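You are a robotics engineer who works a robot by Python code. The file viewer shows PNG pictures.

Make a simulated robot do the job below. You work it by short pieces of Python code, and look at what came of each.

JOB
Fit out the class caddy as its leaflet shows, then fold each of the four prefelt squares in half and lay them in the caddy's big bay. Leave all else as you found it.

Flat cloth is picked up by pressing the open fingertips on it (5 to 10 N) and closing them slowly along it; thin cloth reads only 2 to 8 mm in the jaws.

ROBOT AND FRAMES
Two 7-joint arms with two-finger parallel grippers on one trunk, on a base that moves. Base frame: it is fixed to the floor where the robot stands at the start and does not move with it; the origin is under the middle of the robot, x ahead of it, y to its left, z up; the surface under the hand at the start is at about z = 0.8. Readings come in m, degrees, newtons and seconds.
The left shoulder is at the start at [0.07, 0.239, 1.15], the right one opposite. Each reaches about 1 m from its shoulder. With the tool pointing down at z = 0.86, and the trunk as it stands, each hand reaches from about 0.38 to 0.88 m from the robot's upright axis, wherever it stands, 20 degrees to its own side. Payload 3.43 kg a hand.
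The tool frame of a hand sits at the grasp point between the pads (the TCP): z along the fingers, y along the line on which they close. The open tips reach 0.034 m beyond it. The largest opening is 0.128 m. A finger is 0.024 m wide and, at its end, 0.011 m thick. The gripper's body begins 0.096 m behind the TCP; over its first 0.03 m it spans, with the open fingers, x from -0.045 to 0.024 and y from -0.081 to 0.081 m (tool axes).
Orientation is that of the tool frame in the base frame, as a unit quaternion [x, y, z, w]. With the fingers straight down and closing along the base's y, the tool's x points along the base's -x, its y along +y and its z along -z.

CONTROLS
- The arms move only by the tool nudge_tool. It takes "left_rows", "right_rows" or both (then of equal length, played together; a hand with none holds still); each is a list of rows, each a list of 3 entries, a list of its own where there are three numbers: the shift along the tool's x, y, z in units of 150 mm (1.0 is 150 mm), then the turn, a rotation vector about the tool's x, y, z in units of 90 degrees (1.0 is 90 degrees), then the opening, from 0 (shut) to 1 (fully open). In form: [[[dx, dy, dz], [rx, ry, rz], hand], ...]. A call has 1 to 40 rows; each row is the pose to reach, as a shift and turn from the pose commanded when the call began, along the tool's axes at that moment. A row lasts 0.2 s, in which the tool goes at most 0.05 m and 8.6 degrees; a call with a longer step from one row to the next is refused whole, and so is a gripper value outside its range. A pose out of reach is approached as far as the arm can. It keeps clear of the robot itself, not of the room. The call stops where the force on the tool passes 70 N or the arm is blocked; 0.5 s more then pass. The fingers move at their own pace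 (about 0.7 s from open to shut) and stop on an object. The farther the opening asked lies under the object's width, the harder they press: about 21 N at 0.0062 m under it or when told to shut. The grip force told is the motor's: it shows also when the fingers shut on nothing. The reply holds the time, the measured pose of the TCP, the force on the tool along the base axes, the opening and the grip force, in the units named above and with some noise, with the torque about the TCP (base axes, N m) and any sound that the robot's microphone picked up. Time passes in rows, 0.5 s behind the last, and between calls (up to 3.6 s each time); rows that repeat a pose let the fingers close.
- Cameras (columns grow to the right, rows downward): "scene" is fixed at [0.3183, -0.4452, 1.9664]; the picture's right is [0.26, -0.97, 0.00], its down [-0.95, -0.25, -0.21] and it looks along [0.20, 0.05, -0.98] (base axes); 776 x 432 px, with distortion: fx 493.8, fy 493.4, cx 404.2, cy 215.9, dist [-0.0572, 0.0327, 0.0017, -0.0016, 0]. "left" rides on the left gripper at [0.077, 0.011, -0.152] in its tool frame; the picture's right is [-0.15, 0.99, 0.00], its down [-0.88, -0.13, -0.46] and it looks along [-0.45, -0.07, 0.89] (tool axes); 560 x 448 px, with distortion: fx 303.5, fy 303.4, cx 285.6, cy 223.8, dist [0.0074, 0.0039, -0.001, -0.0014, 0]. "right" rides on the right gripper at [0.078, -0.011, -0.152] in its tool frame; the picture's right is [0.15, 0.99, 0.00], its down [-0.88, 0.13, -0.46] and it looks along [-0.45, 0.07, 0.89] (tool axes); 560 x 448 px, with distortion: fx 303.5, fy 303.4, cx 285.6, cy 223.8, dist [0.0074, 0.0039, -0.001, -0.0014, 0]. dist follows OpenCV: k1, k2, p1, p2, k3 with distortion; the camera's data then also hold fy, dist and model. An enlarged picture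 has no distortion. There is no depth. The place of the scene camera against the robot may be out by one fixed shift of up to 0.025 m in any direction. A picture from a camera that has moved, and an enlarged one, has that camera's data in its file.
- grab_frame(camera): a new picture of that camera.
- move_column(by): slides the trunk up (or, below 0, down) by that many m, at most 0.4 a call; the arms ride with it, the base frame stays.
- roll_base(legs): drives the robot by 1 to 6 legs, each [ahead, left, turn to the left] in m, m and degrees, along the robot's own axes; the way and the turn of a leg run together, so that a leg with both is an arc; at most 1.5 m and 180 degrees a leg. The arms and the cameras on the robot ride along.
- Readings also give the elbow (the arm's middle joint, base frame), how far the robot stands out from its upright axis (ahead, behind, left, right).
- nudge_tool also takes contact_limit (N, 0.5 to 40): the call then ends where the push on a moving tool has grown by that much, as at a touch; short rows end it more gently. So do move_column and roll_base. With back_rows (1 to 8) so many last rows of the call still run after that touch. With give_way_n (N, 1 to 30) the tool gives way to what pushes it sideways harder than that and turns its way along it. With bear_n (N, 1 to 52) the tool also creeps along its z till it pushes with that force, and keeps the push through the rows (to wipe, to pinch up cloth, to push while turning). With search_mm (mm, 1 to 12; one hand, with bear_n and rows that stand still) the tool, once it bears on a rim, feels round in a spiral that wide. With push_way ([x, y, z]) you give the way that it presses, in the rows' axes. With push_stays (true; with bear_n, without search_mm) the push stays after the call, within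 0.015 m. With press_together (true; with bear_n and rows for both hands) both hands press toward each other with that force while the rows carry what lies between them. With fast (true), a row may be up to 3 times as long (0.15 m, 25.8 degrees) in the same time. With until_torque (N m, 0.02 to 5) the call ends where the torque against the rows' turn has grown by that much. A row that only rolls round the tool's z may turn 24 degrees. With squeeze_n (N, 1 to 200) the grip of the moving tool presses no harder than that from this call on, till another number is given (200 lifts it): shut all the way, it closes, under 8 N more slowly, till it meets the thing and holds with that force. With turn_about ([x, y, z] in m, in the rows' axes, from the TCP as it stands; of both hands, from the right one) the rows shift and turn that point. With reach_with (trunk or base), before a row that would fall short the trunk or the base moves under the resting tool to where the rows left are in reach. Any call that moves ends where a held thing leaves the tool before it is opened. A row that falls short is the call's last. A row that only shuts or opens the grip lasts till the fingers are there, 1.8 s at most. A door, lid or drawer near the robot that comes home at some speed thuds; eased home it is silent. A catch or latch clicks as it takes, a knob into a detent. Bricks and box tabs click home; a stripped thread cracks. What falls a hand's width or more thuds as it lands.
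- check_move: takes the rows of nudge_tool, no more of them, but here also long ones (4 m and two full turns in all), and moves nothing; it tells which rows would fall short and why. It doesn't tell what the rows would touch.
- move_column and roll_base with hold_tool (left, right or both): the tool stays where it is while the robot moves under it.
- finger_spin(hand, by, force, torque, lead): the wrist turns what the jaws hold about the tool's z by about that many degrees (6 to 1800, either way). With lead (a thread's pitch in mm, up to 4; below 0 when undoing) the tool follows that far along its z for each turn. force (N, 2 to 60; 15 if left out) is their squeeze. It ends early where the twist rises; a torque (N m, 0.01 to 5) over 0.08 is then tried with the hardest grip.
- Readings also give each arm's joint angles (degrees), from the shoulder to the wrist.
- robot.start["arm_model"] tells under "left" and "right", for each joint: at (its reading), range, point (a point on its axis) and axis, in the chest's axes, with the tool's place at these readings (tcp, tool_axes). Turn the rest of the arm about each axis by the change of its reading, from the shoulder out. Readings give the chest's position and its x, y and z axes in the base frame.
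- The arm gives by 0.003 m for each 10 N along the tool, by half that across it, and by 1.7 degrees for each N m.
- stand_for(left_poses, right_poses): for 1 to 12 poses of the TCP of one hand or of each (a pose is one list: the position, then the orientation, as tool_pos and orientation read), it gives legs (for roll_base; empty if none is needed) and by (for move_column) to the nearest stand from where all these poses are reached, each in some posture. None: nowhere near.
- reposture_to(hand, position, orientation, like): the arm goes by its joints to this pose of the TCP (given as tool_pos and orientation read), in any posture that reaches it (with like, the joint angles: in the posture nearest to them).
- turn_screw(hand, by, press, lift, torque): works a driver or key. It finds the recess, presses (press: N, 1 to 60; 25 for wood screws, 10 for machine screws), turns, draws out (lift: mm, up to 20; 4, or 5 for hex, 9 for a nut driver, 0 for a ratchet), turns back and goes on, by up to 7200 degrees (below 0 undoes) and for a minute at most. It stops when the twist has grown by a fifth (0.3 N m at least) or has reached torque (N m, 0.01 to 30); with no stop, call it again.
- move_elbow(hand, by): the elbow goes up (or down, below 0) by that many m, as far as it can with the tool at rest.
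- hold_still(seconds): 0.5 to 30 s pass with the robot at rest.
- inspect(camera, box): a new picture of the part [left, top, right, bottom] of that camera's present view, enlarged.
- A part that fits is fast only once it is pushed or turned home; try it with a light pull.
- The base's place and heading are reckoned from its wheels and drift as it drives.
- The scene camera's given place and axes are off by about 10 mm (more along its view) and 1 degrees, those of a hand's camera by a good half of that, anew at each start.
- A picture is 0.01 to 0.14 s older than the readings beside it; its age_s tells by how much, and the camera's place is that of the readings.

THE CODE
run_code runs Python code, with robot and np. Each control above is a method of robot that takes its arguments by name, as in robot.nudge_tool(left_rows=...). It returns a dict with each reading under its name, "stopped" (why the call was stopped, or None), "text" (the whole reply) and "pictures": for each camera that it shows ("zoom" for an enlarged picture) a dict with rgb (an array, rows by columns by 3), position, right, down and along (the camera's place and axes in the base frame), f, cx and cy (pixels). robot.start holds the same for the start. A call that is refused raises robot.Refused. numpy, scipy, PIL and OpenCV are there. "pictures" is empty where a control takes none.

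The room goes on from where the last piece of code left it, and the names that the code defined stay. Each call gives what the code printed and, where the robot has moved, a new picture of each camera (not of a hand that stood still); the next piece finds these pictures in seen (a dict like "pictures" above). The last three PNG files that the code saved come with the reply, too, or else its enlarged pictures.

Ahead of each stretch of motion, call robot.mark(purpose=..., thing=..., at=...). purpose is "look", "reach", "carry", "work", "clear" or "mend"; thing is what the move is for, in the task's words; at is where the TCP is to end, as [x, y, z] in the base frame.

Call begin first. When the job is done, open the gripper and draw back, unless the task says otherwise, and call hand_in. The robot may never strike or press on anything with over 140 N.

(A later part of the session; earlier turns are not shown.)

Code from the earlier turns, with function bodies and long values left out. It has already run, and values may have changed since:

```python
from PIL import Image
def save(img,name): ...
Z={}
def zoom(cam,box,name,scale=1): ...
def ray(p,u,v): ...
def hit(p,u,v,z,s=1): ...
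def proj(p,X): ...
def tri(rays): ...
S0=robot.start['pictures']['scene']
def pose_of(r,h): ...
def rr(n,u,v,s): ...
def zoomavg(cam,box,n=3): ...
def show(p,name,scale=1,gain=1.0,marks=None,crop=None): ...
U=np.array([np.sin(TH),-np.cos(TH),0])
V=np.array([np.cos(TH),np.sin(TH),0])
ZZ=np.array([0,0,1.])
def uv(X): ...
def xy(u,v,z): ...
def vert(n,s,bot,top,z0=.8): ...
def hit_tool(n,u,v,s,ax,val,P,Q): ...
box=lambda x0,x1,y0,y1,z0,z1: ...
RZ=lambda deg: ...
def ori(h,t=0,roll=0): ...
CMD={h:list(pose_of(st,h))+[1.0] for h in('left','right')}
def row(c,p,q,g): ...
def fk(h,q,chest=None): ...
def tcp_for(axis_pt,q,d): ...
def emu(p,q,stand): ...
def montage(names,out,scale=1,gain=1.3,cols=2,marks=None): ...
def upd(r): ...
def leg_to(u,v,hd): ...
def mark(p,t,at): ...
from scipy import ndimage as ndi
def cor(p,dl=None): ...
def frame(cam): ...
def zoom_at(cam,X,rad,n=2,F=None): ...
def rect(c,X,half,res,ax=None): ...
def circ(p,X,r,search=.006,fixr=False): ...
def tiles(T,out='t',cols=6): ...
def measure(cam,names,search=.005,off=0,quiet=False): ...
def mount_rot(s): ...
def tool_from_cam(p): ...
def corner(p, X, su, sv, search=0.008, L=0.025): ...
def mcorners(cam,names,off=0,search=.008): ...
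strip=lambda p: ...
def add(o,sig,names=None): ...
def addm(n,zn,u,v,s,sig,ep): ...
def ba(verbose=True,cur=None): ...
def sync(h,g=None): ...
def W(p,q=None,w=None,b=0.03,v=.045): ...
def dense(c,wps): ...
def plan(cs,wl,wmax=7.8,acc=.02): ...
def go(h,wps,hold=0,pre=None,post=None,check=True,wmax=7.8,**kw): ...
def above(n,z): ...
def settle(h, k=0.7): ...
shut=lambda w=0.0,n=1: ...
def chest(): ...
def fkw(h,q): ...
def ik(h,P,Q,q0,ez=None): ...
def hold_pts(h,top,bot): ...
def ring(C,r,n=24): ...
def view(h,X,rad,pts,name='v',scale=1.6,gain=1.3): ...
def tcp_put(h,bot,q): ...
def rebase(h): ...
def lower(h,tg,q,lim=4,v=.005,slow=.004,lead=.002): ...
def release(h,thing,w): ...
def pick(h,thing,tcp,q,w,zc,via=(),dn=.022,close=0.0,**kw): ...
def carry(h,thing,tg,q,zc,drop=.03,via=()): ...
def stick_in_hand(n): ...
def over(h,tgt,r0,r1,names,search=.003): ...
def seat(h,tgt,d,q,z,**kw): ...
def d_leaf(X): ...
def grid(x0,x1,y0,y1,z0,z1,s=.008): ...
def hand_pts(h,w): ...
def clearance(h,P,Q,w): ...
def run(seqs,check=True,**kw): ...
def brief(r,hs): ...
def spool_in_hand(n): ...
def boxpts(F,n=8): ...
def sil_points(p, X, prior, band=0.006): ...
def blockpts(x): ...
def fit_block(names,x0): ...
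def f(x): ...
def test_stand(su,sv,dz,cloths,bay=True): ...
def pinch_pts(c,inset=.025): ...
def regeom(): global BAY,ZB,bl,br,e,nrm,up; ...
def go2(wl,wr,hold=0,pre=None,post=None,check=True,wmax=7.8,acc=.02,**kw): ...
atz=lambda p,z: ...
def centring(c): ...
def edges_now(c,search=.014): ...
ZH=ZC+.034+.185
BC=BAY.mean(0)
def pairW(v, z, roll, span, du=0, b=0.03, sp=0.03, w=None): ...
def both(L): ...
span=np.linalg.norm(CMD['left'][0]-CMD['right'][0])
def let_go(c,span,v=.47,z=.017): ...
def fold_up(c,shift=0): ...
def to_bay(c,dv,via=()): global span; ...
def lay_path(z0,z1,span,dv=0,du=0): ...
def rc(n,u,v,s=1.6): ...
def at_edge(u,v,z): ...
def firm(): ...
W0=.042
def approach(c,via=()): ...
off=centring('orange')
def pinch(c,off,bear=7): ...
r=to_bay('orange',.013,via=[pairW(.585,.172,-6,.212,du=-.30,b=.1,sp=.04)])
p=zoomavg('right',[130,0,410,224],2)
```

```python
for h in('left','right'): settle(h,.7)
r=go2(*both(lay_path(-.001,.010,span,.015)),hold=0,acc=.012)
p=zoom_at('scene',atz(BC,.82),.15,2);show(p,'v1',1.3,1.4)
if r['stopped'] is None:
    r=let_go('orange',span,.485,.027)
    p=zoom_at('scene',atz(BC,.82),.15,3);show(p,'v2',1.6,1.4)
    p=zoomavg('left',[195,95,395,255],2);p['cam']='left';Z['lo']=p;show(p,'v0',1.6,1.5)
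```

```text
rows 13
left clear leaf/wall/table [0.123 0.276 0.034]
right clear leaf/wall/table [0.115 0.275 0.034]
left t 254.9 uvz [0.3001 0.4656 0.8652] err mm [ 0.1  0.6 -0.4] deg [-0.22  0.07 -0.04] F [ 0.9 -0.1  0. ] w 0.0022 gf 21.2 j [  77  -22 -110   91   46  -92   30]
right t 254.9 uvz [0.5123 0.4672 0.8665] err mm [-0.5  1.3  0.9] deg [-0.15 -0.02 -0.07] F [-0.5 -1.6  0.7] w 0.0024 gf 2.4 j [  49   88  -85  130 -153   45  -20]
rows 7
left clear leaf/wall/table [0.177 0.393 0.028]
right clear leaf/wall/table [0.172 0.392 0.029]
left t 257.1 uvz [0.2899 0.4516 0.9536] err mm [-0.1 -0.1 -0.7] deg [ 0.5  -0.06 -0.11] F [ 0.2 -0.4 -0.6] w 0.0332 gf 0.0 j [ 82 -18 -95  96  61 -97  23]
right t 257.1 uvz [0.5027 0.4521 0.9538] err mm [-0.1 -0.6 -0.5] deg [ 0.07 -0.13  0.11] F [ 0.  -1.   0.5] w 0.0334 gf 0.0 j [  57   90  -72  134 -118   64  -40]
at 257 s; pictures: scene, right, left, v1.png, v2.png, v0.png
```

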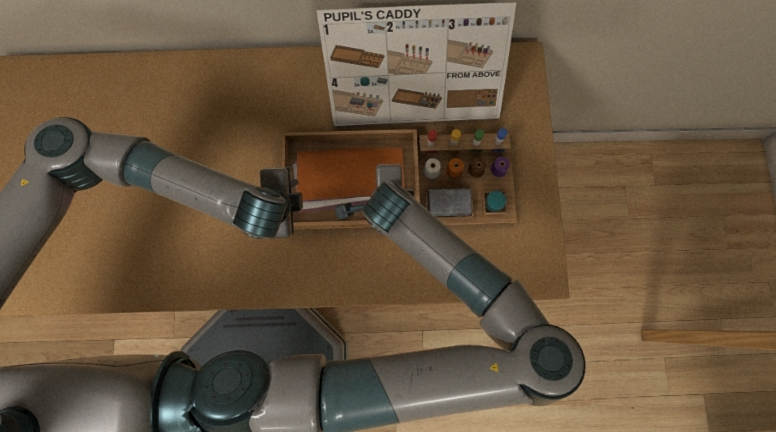

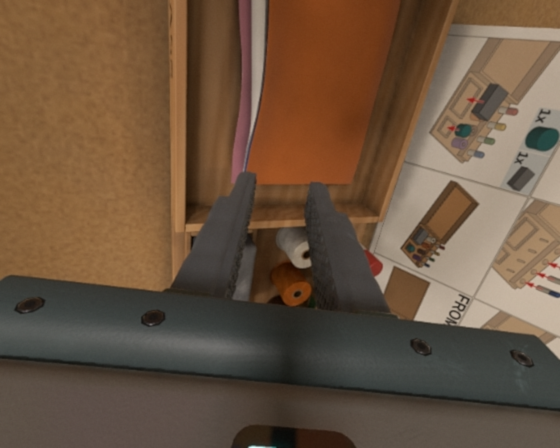

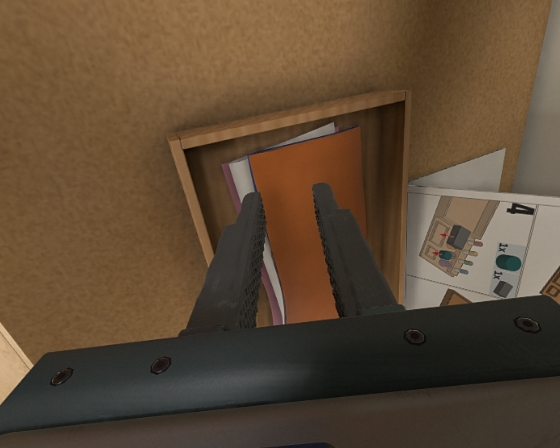

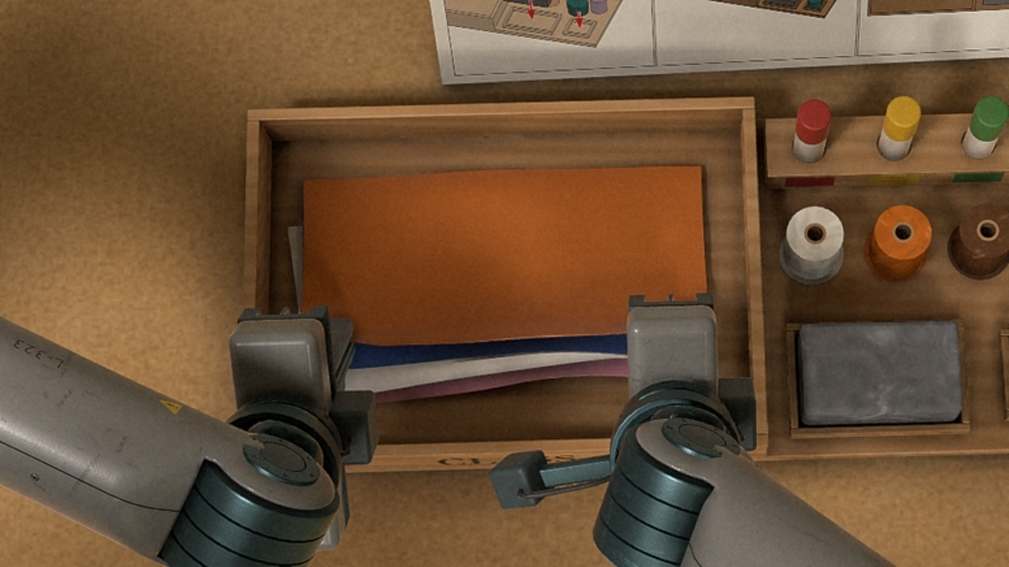

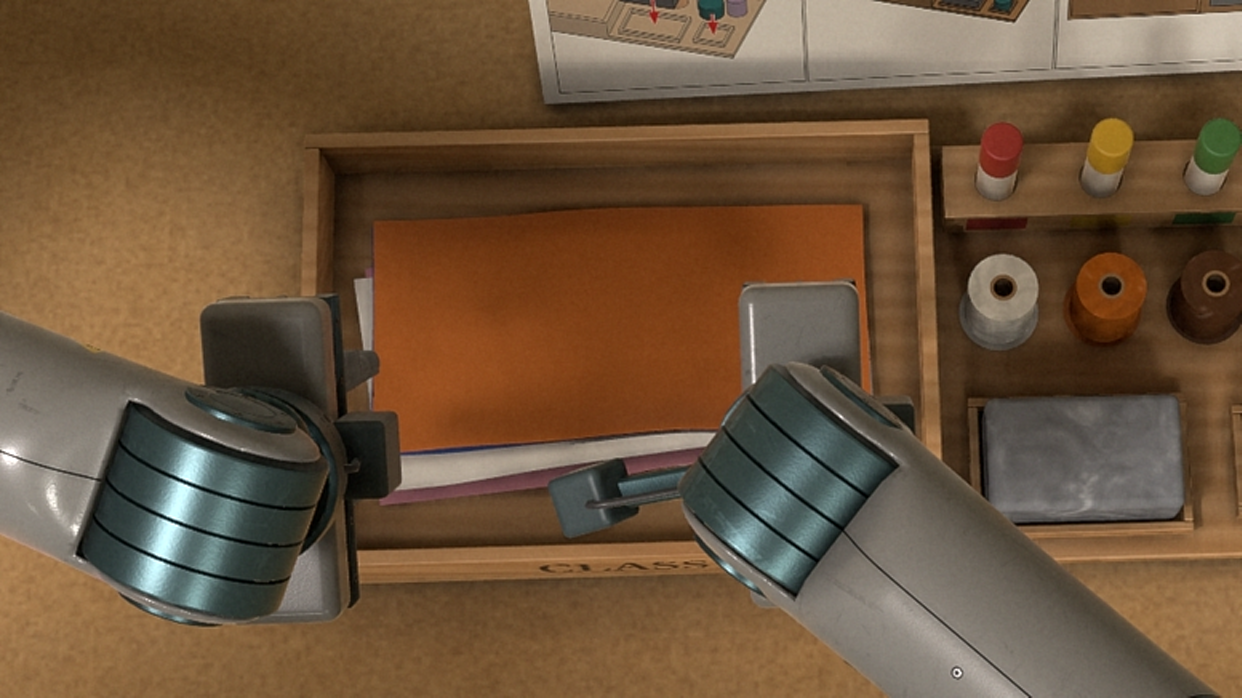

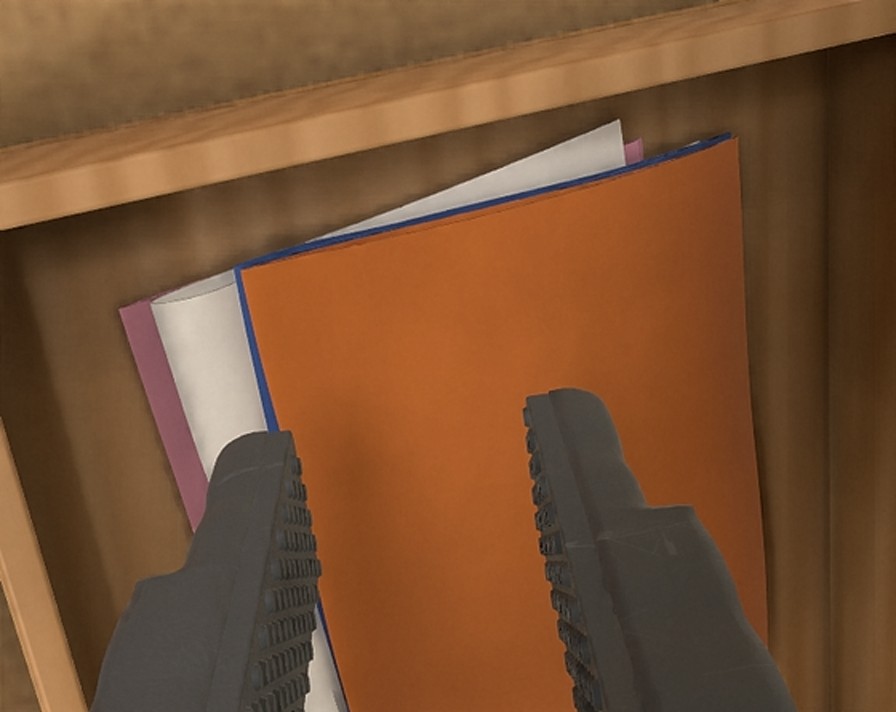

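```python
for h in('left','right'): settle(h,.7)
mark('clear','class caddy',xy(.12,.42,1.0))
r=go2([W(xy(.2,.44,.99),b=.06),W(xy(-.14,.42,1.0),ori(-90),.128)],[W(xy(.42,.44,.99),b=.06),W(xy(.12,.42,1.0),ori(-90),.128)])
Z['fin']=zoomavg('scene',[270,105,530,245],3);show(Z['fin'],'v2',2,1.4)
Z['finA']=zoomavg('scene',[405,120,525,232],3);show(Z['finA'],'v1',2,1.4)
c_=dict(Z['fin']);
Fs=frame('scene');d_=np.abs(ndi.gaussian_filter(Fs['rgb'].astype(float),(1,1,0))-ndi.gaussian_filter(S0['rgb'].astype(float),(1,1,0))).sum(-1)
Image.fromarray(np.clip(d_*3,0,255).astype(np.uint8)).resize((1164,648)).save('v0.png')
```

```text
rows 12
left clear leaf/wall/table [0.235 0.394 0.119]
right clear leaf/wall/table [0.227 0.394 0.119]
CHECK right hand would fall short: row 4, 5, 6, 7 (row 4: joint 4 at its end (1 is at the shoulder); short by 0.011 m and 0.0 degrees; the last pose is in reach with the trunk moved by -0.3 m; with reach_with the robot looks for a place from which the rows are in reach)
Traceback (most recent call last):
  File "code83", line 4, in <module>
    r=go2([W(xy(.2,.44,.99),b=.06),W(xy(-.14,.42,1.0),ori(-90),.128)],[W(xy(.42,.44,.99),b=.06),W(xy(.12,.42,1.0),ori(-90),.128)])
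  File "code52", line 9, in go2
    print('rows',len(sq['left']));return run(sq,check,**kw)
                                         ~~~^^^^^^^^^^^^^^^
  File "code31", line 8, in run
    r=_run(seqs,check,**kw)
  File "code18", line 45, in run
    if 'every row' not in c['text']: print('CHECK',c['text']);raise RuntimeError('would fall short')
                                                              ^^^^^^^^^^^^^^^^^^^^^^^^^^^^^^^^^^^^^^
RuntimeError: would fall short
at 257 s; pictures: scene
```

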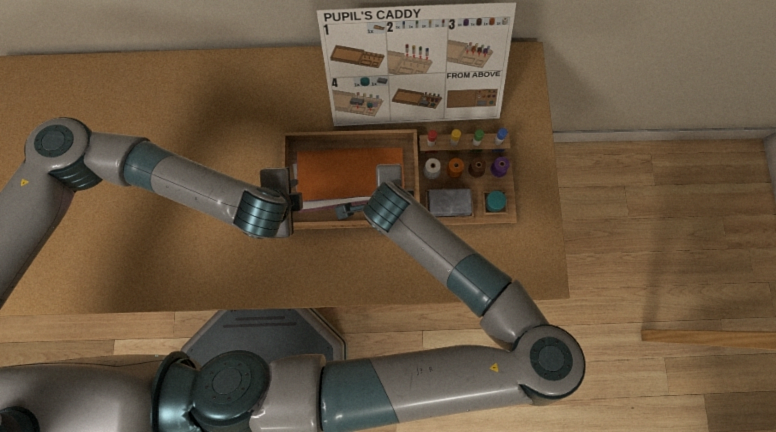

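```python
mark('clear','class caddy',xy(.08,.47,1.0))
r=go2([W(xy(.19,.48,.99),ori(-90,0,-8),b=.06),W(xy(-.18,.47,1.0),ori(-90),.128)],[W(xy(.41,.48,.99),ori(-90,0,-8),b=.06),W(xy(.08,.47,1.0),ori(-90),.128)])
Z['fin']=zoomavg('scene',[270,105,530,245],3);show(Z['fin'],'v2',2,1.4)
Z['finA']=zoomavg('scene',[405,120,525,232],3);show(Z['finA'],'v1',2,1.4)
Fs=frame('scene');d_=np.abs(ndi.gaussian_filter(Fs['rgb'].astype(float),(1,1,0))-ndi.gaussian_filter(S0['rgb'].astype(float),(1,1,0))).sum(-1)
Image.fromarray(np.clip(d_*2,0,255).astype(np.uint8)).resize((1164,648)).save('v0.png')
```

```text
rows 13
left clear leaf/wall/table [0.232 0.344 0.118]
right clear leaf/wall/table [0.212 0.344 0.119]
left t 261.3 uvz [-0.18    0.4686  0.9999] err mm [ 0.  -1.4 -0.1] deg [-0.02 -0.16 -0.02] F [-0.   0.3 -0.8] w 0.128 gf 0.1 j [ 81  50 -81 130  87 -95 -11]
right t 261.3 uvz [0.0806 0.471  1.0003] err mm [0.6 1.  0.3] deg [-0.07  0.09 -0.18] F [0.1 0.2 0.7] w 0.128 gf 0.0 j [ 81  23 -82 121 -95  98   8]
at 261 s; pictures: scene, right, left, v2.png, v1.png, v0.png
```

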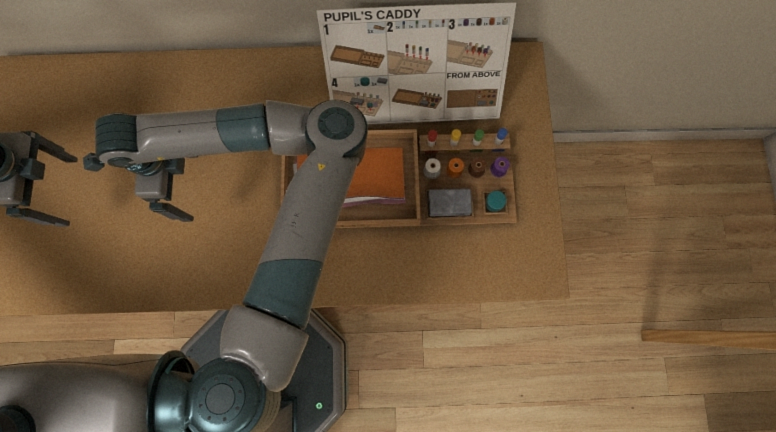

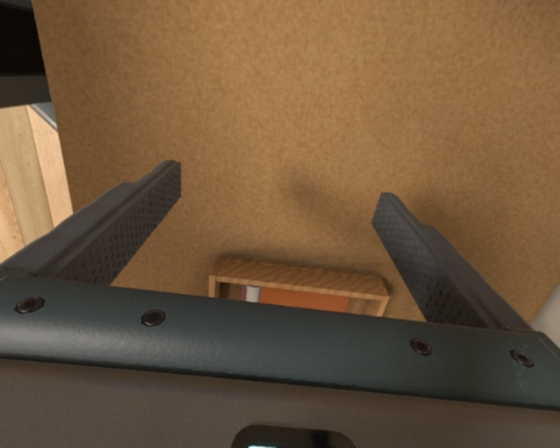

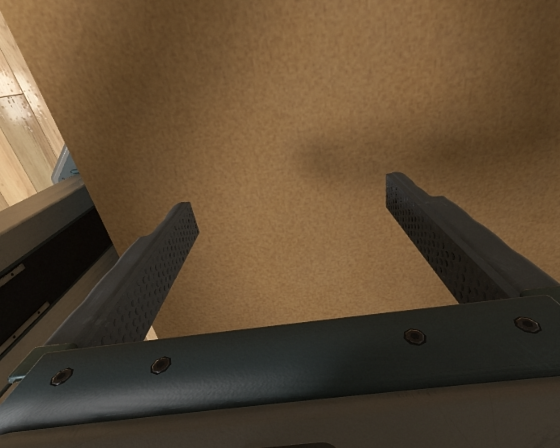

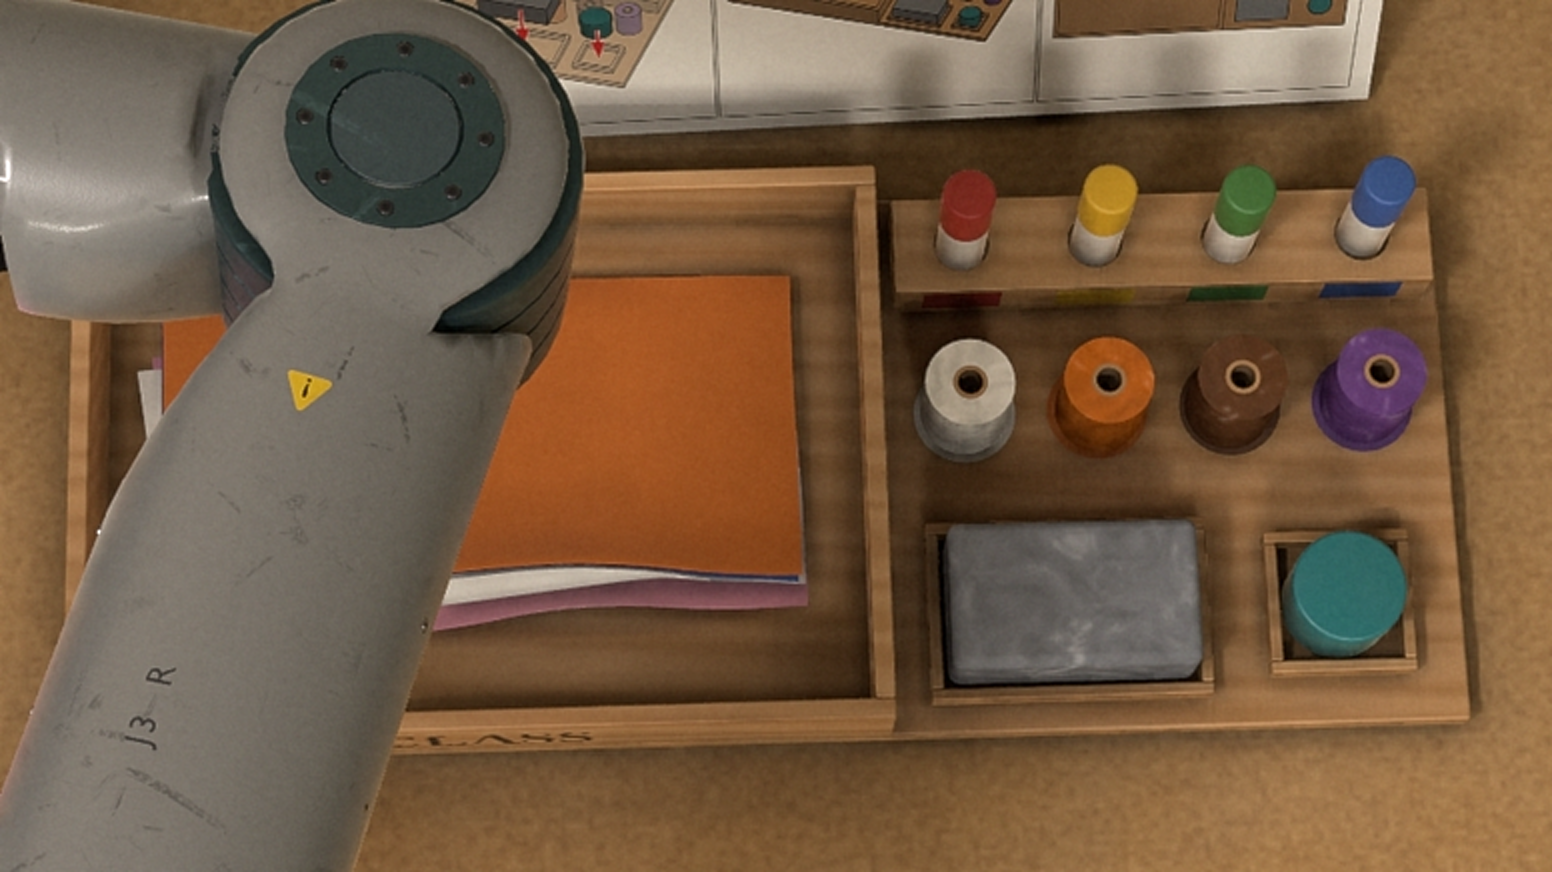

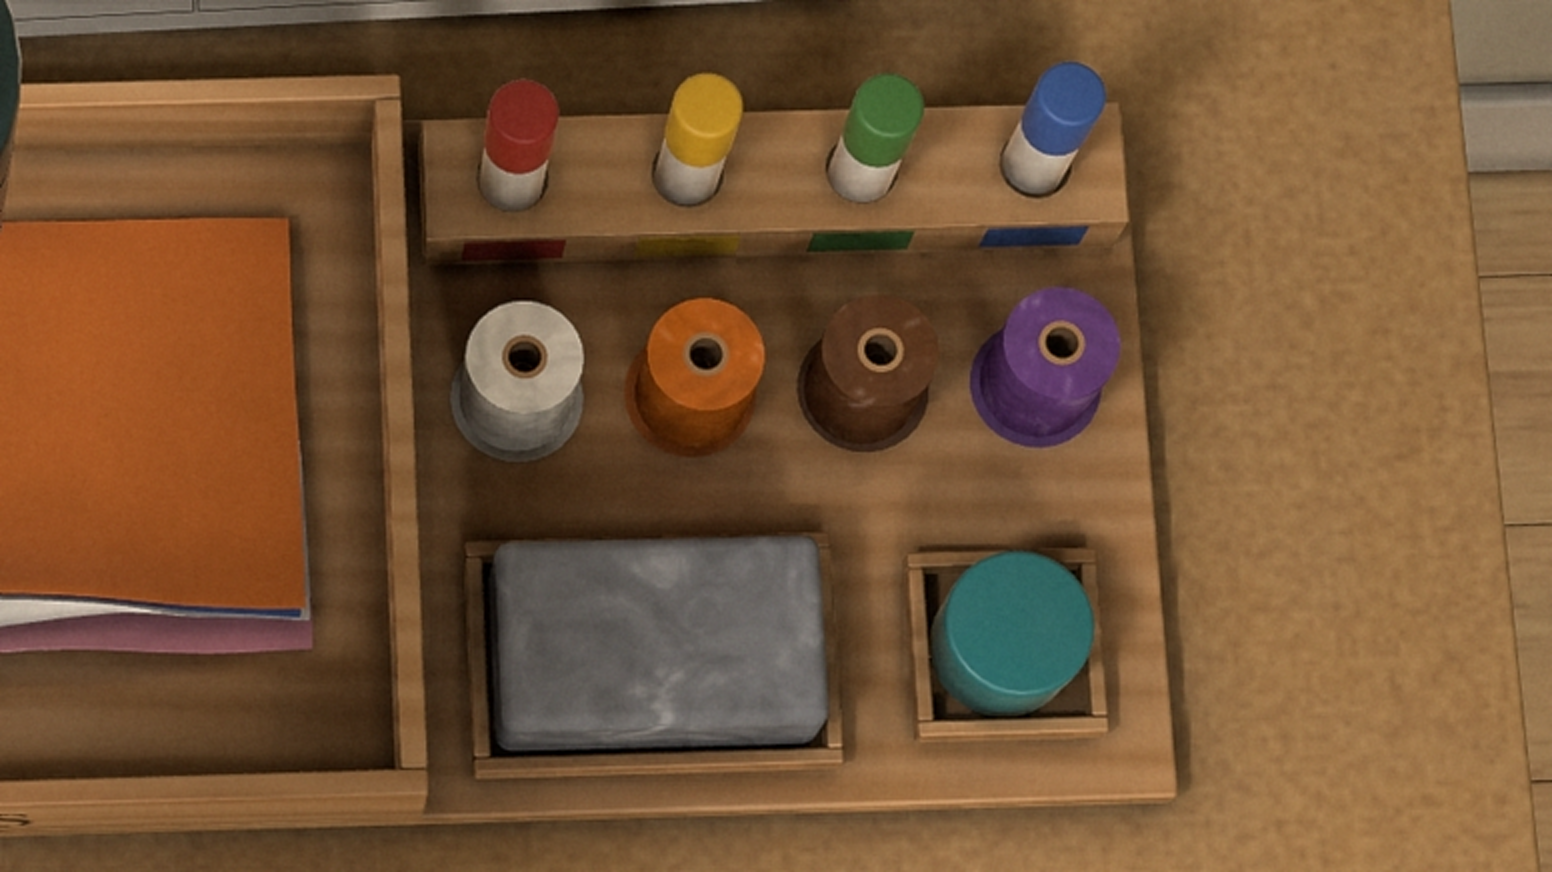

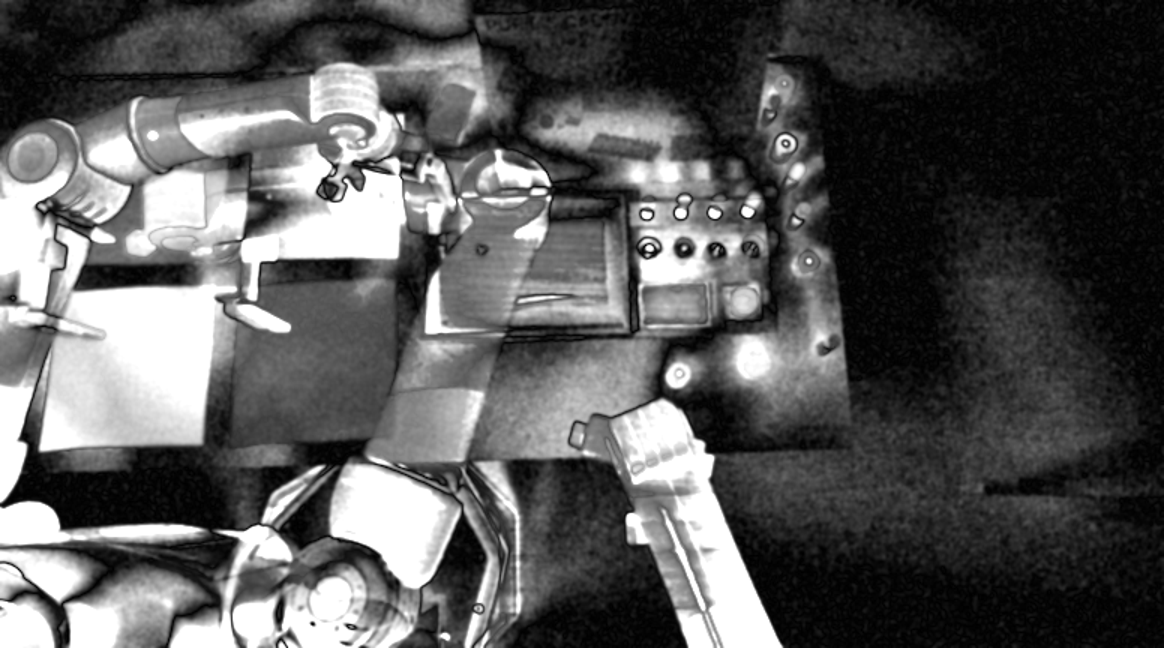

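Request:
hand_in()

```text
Handed in.
```

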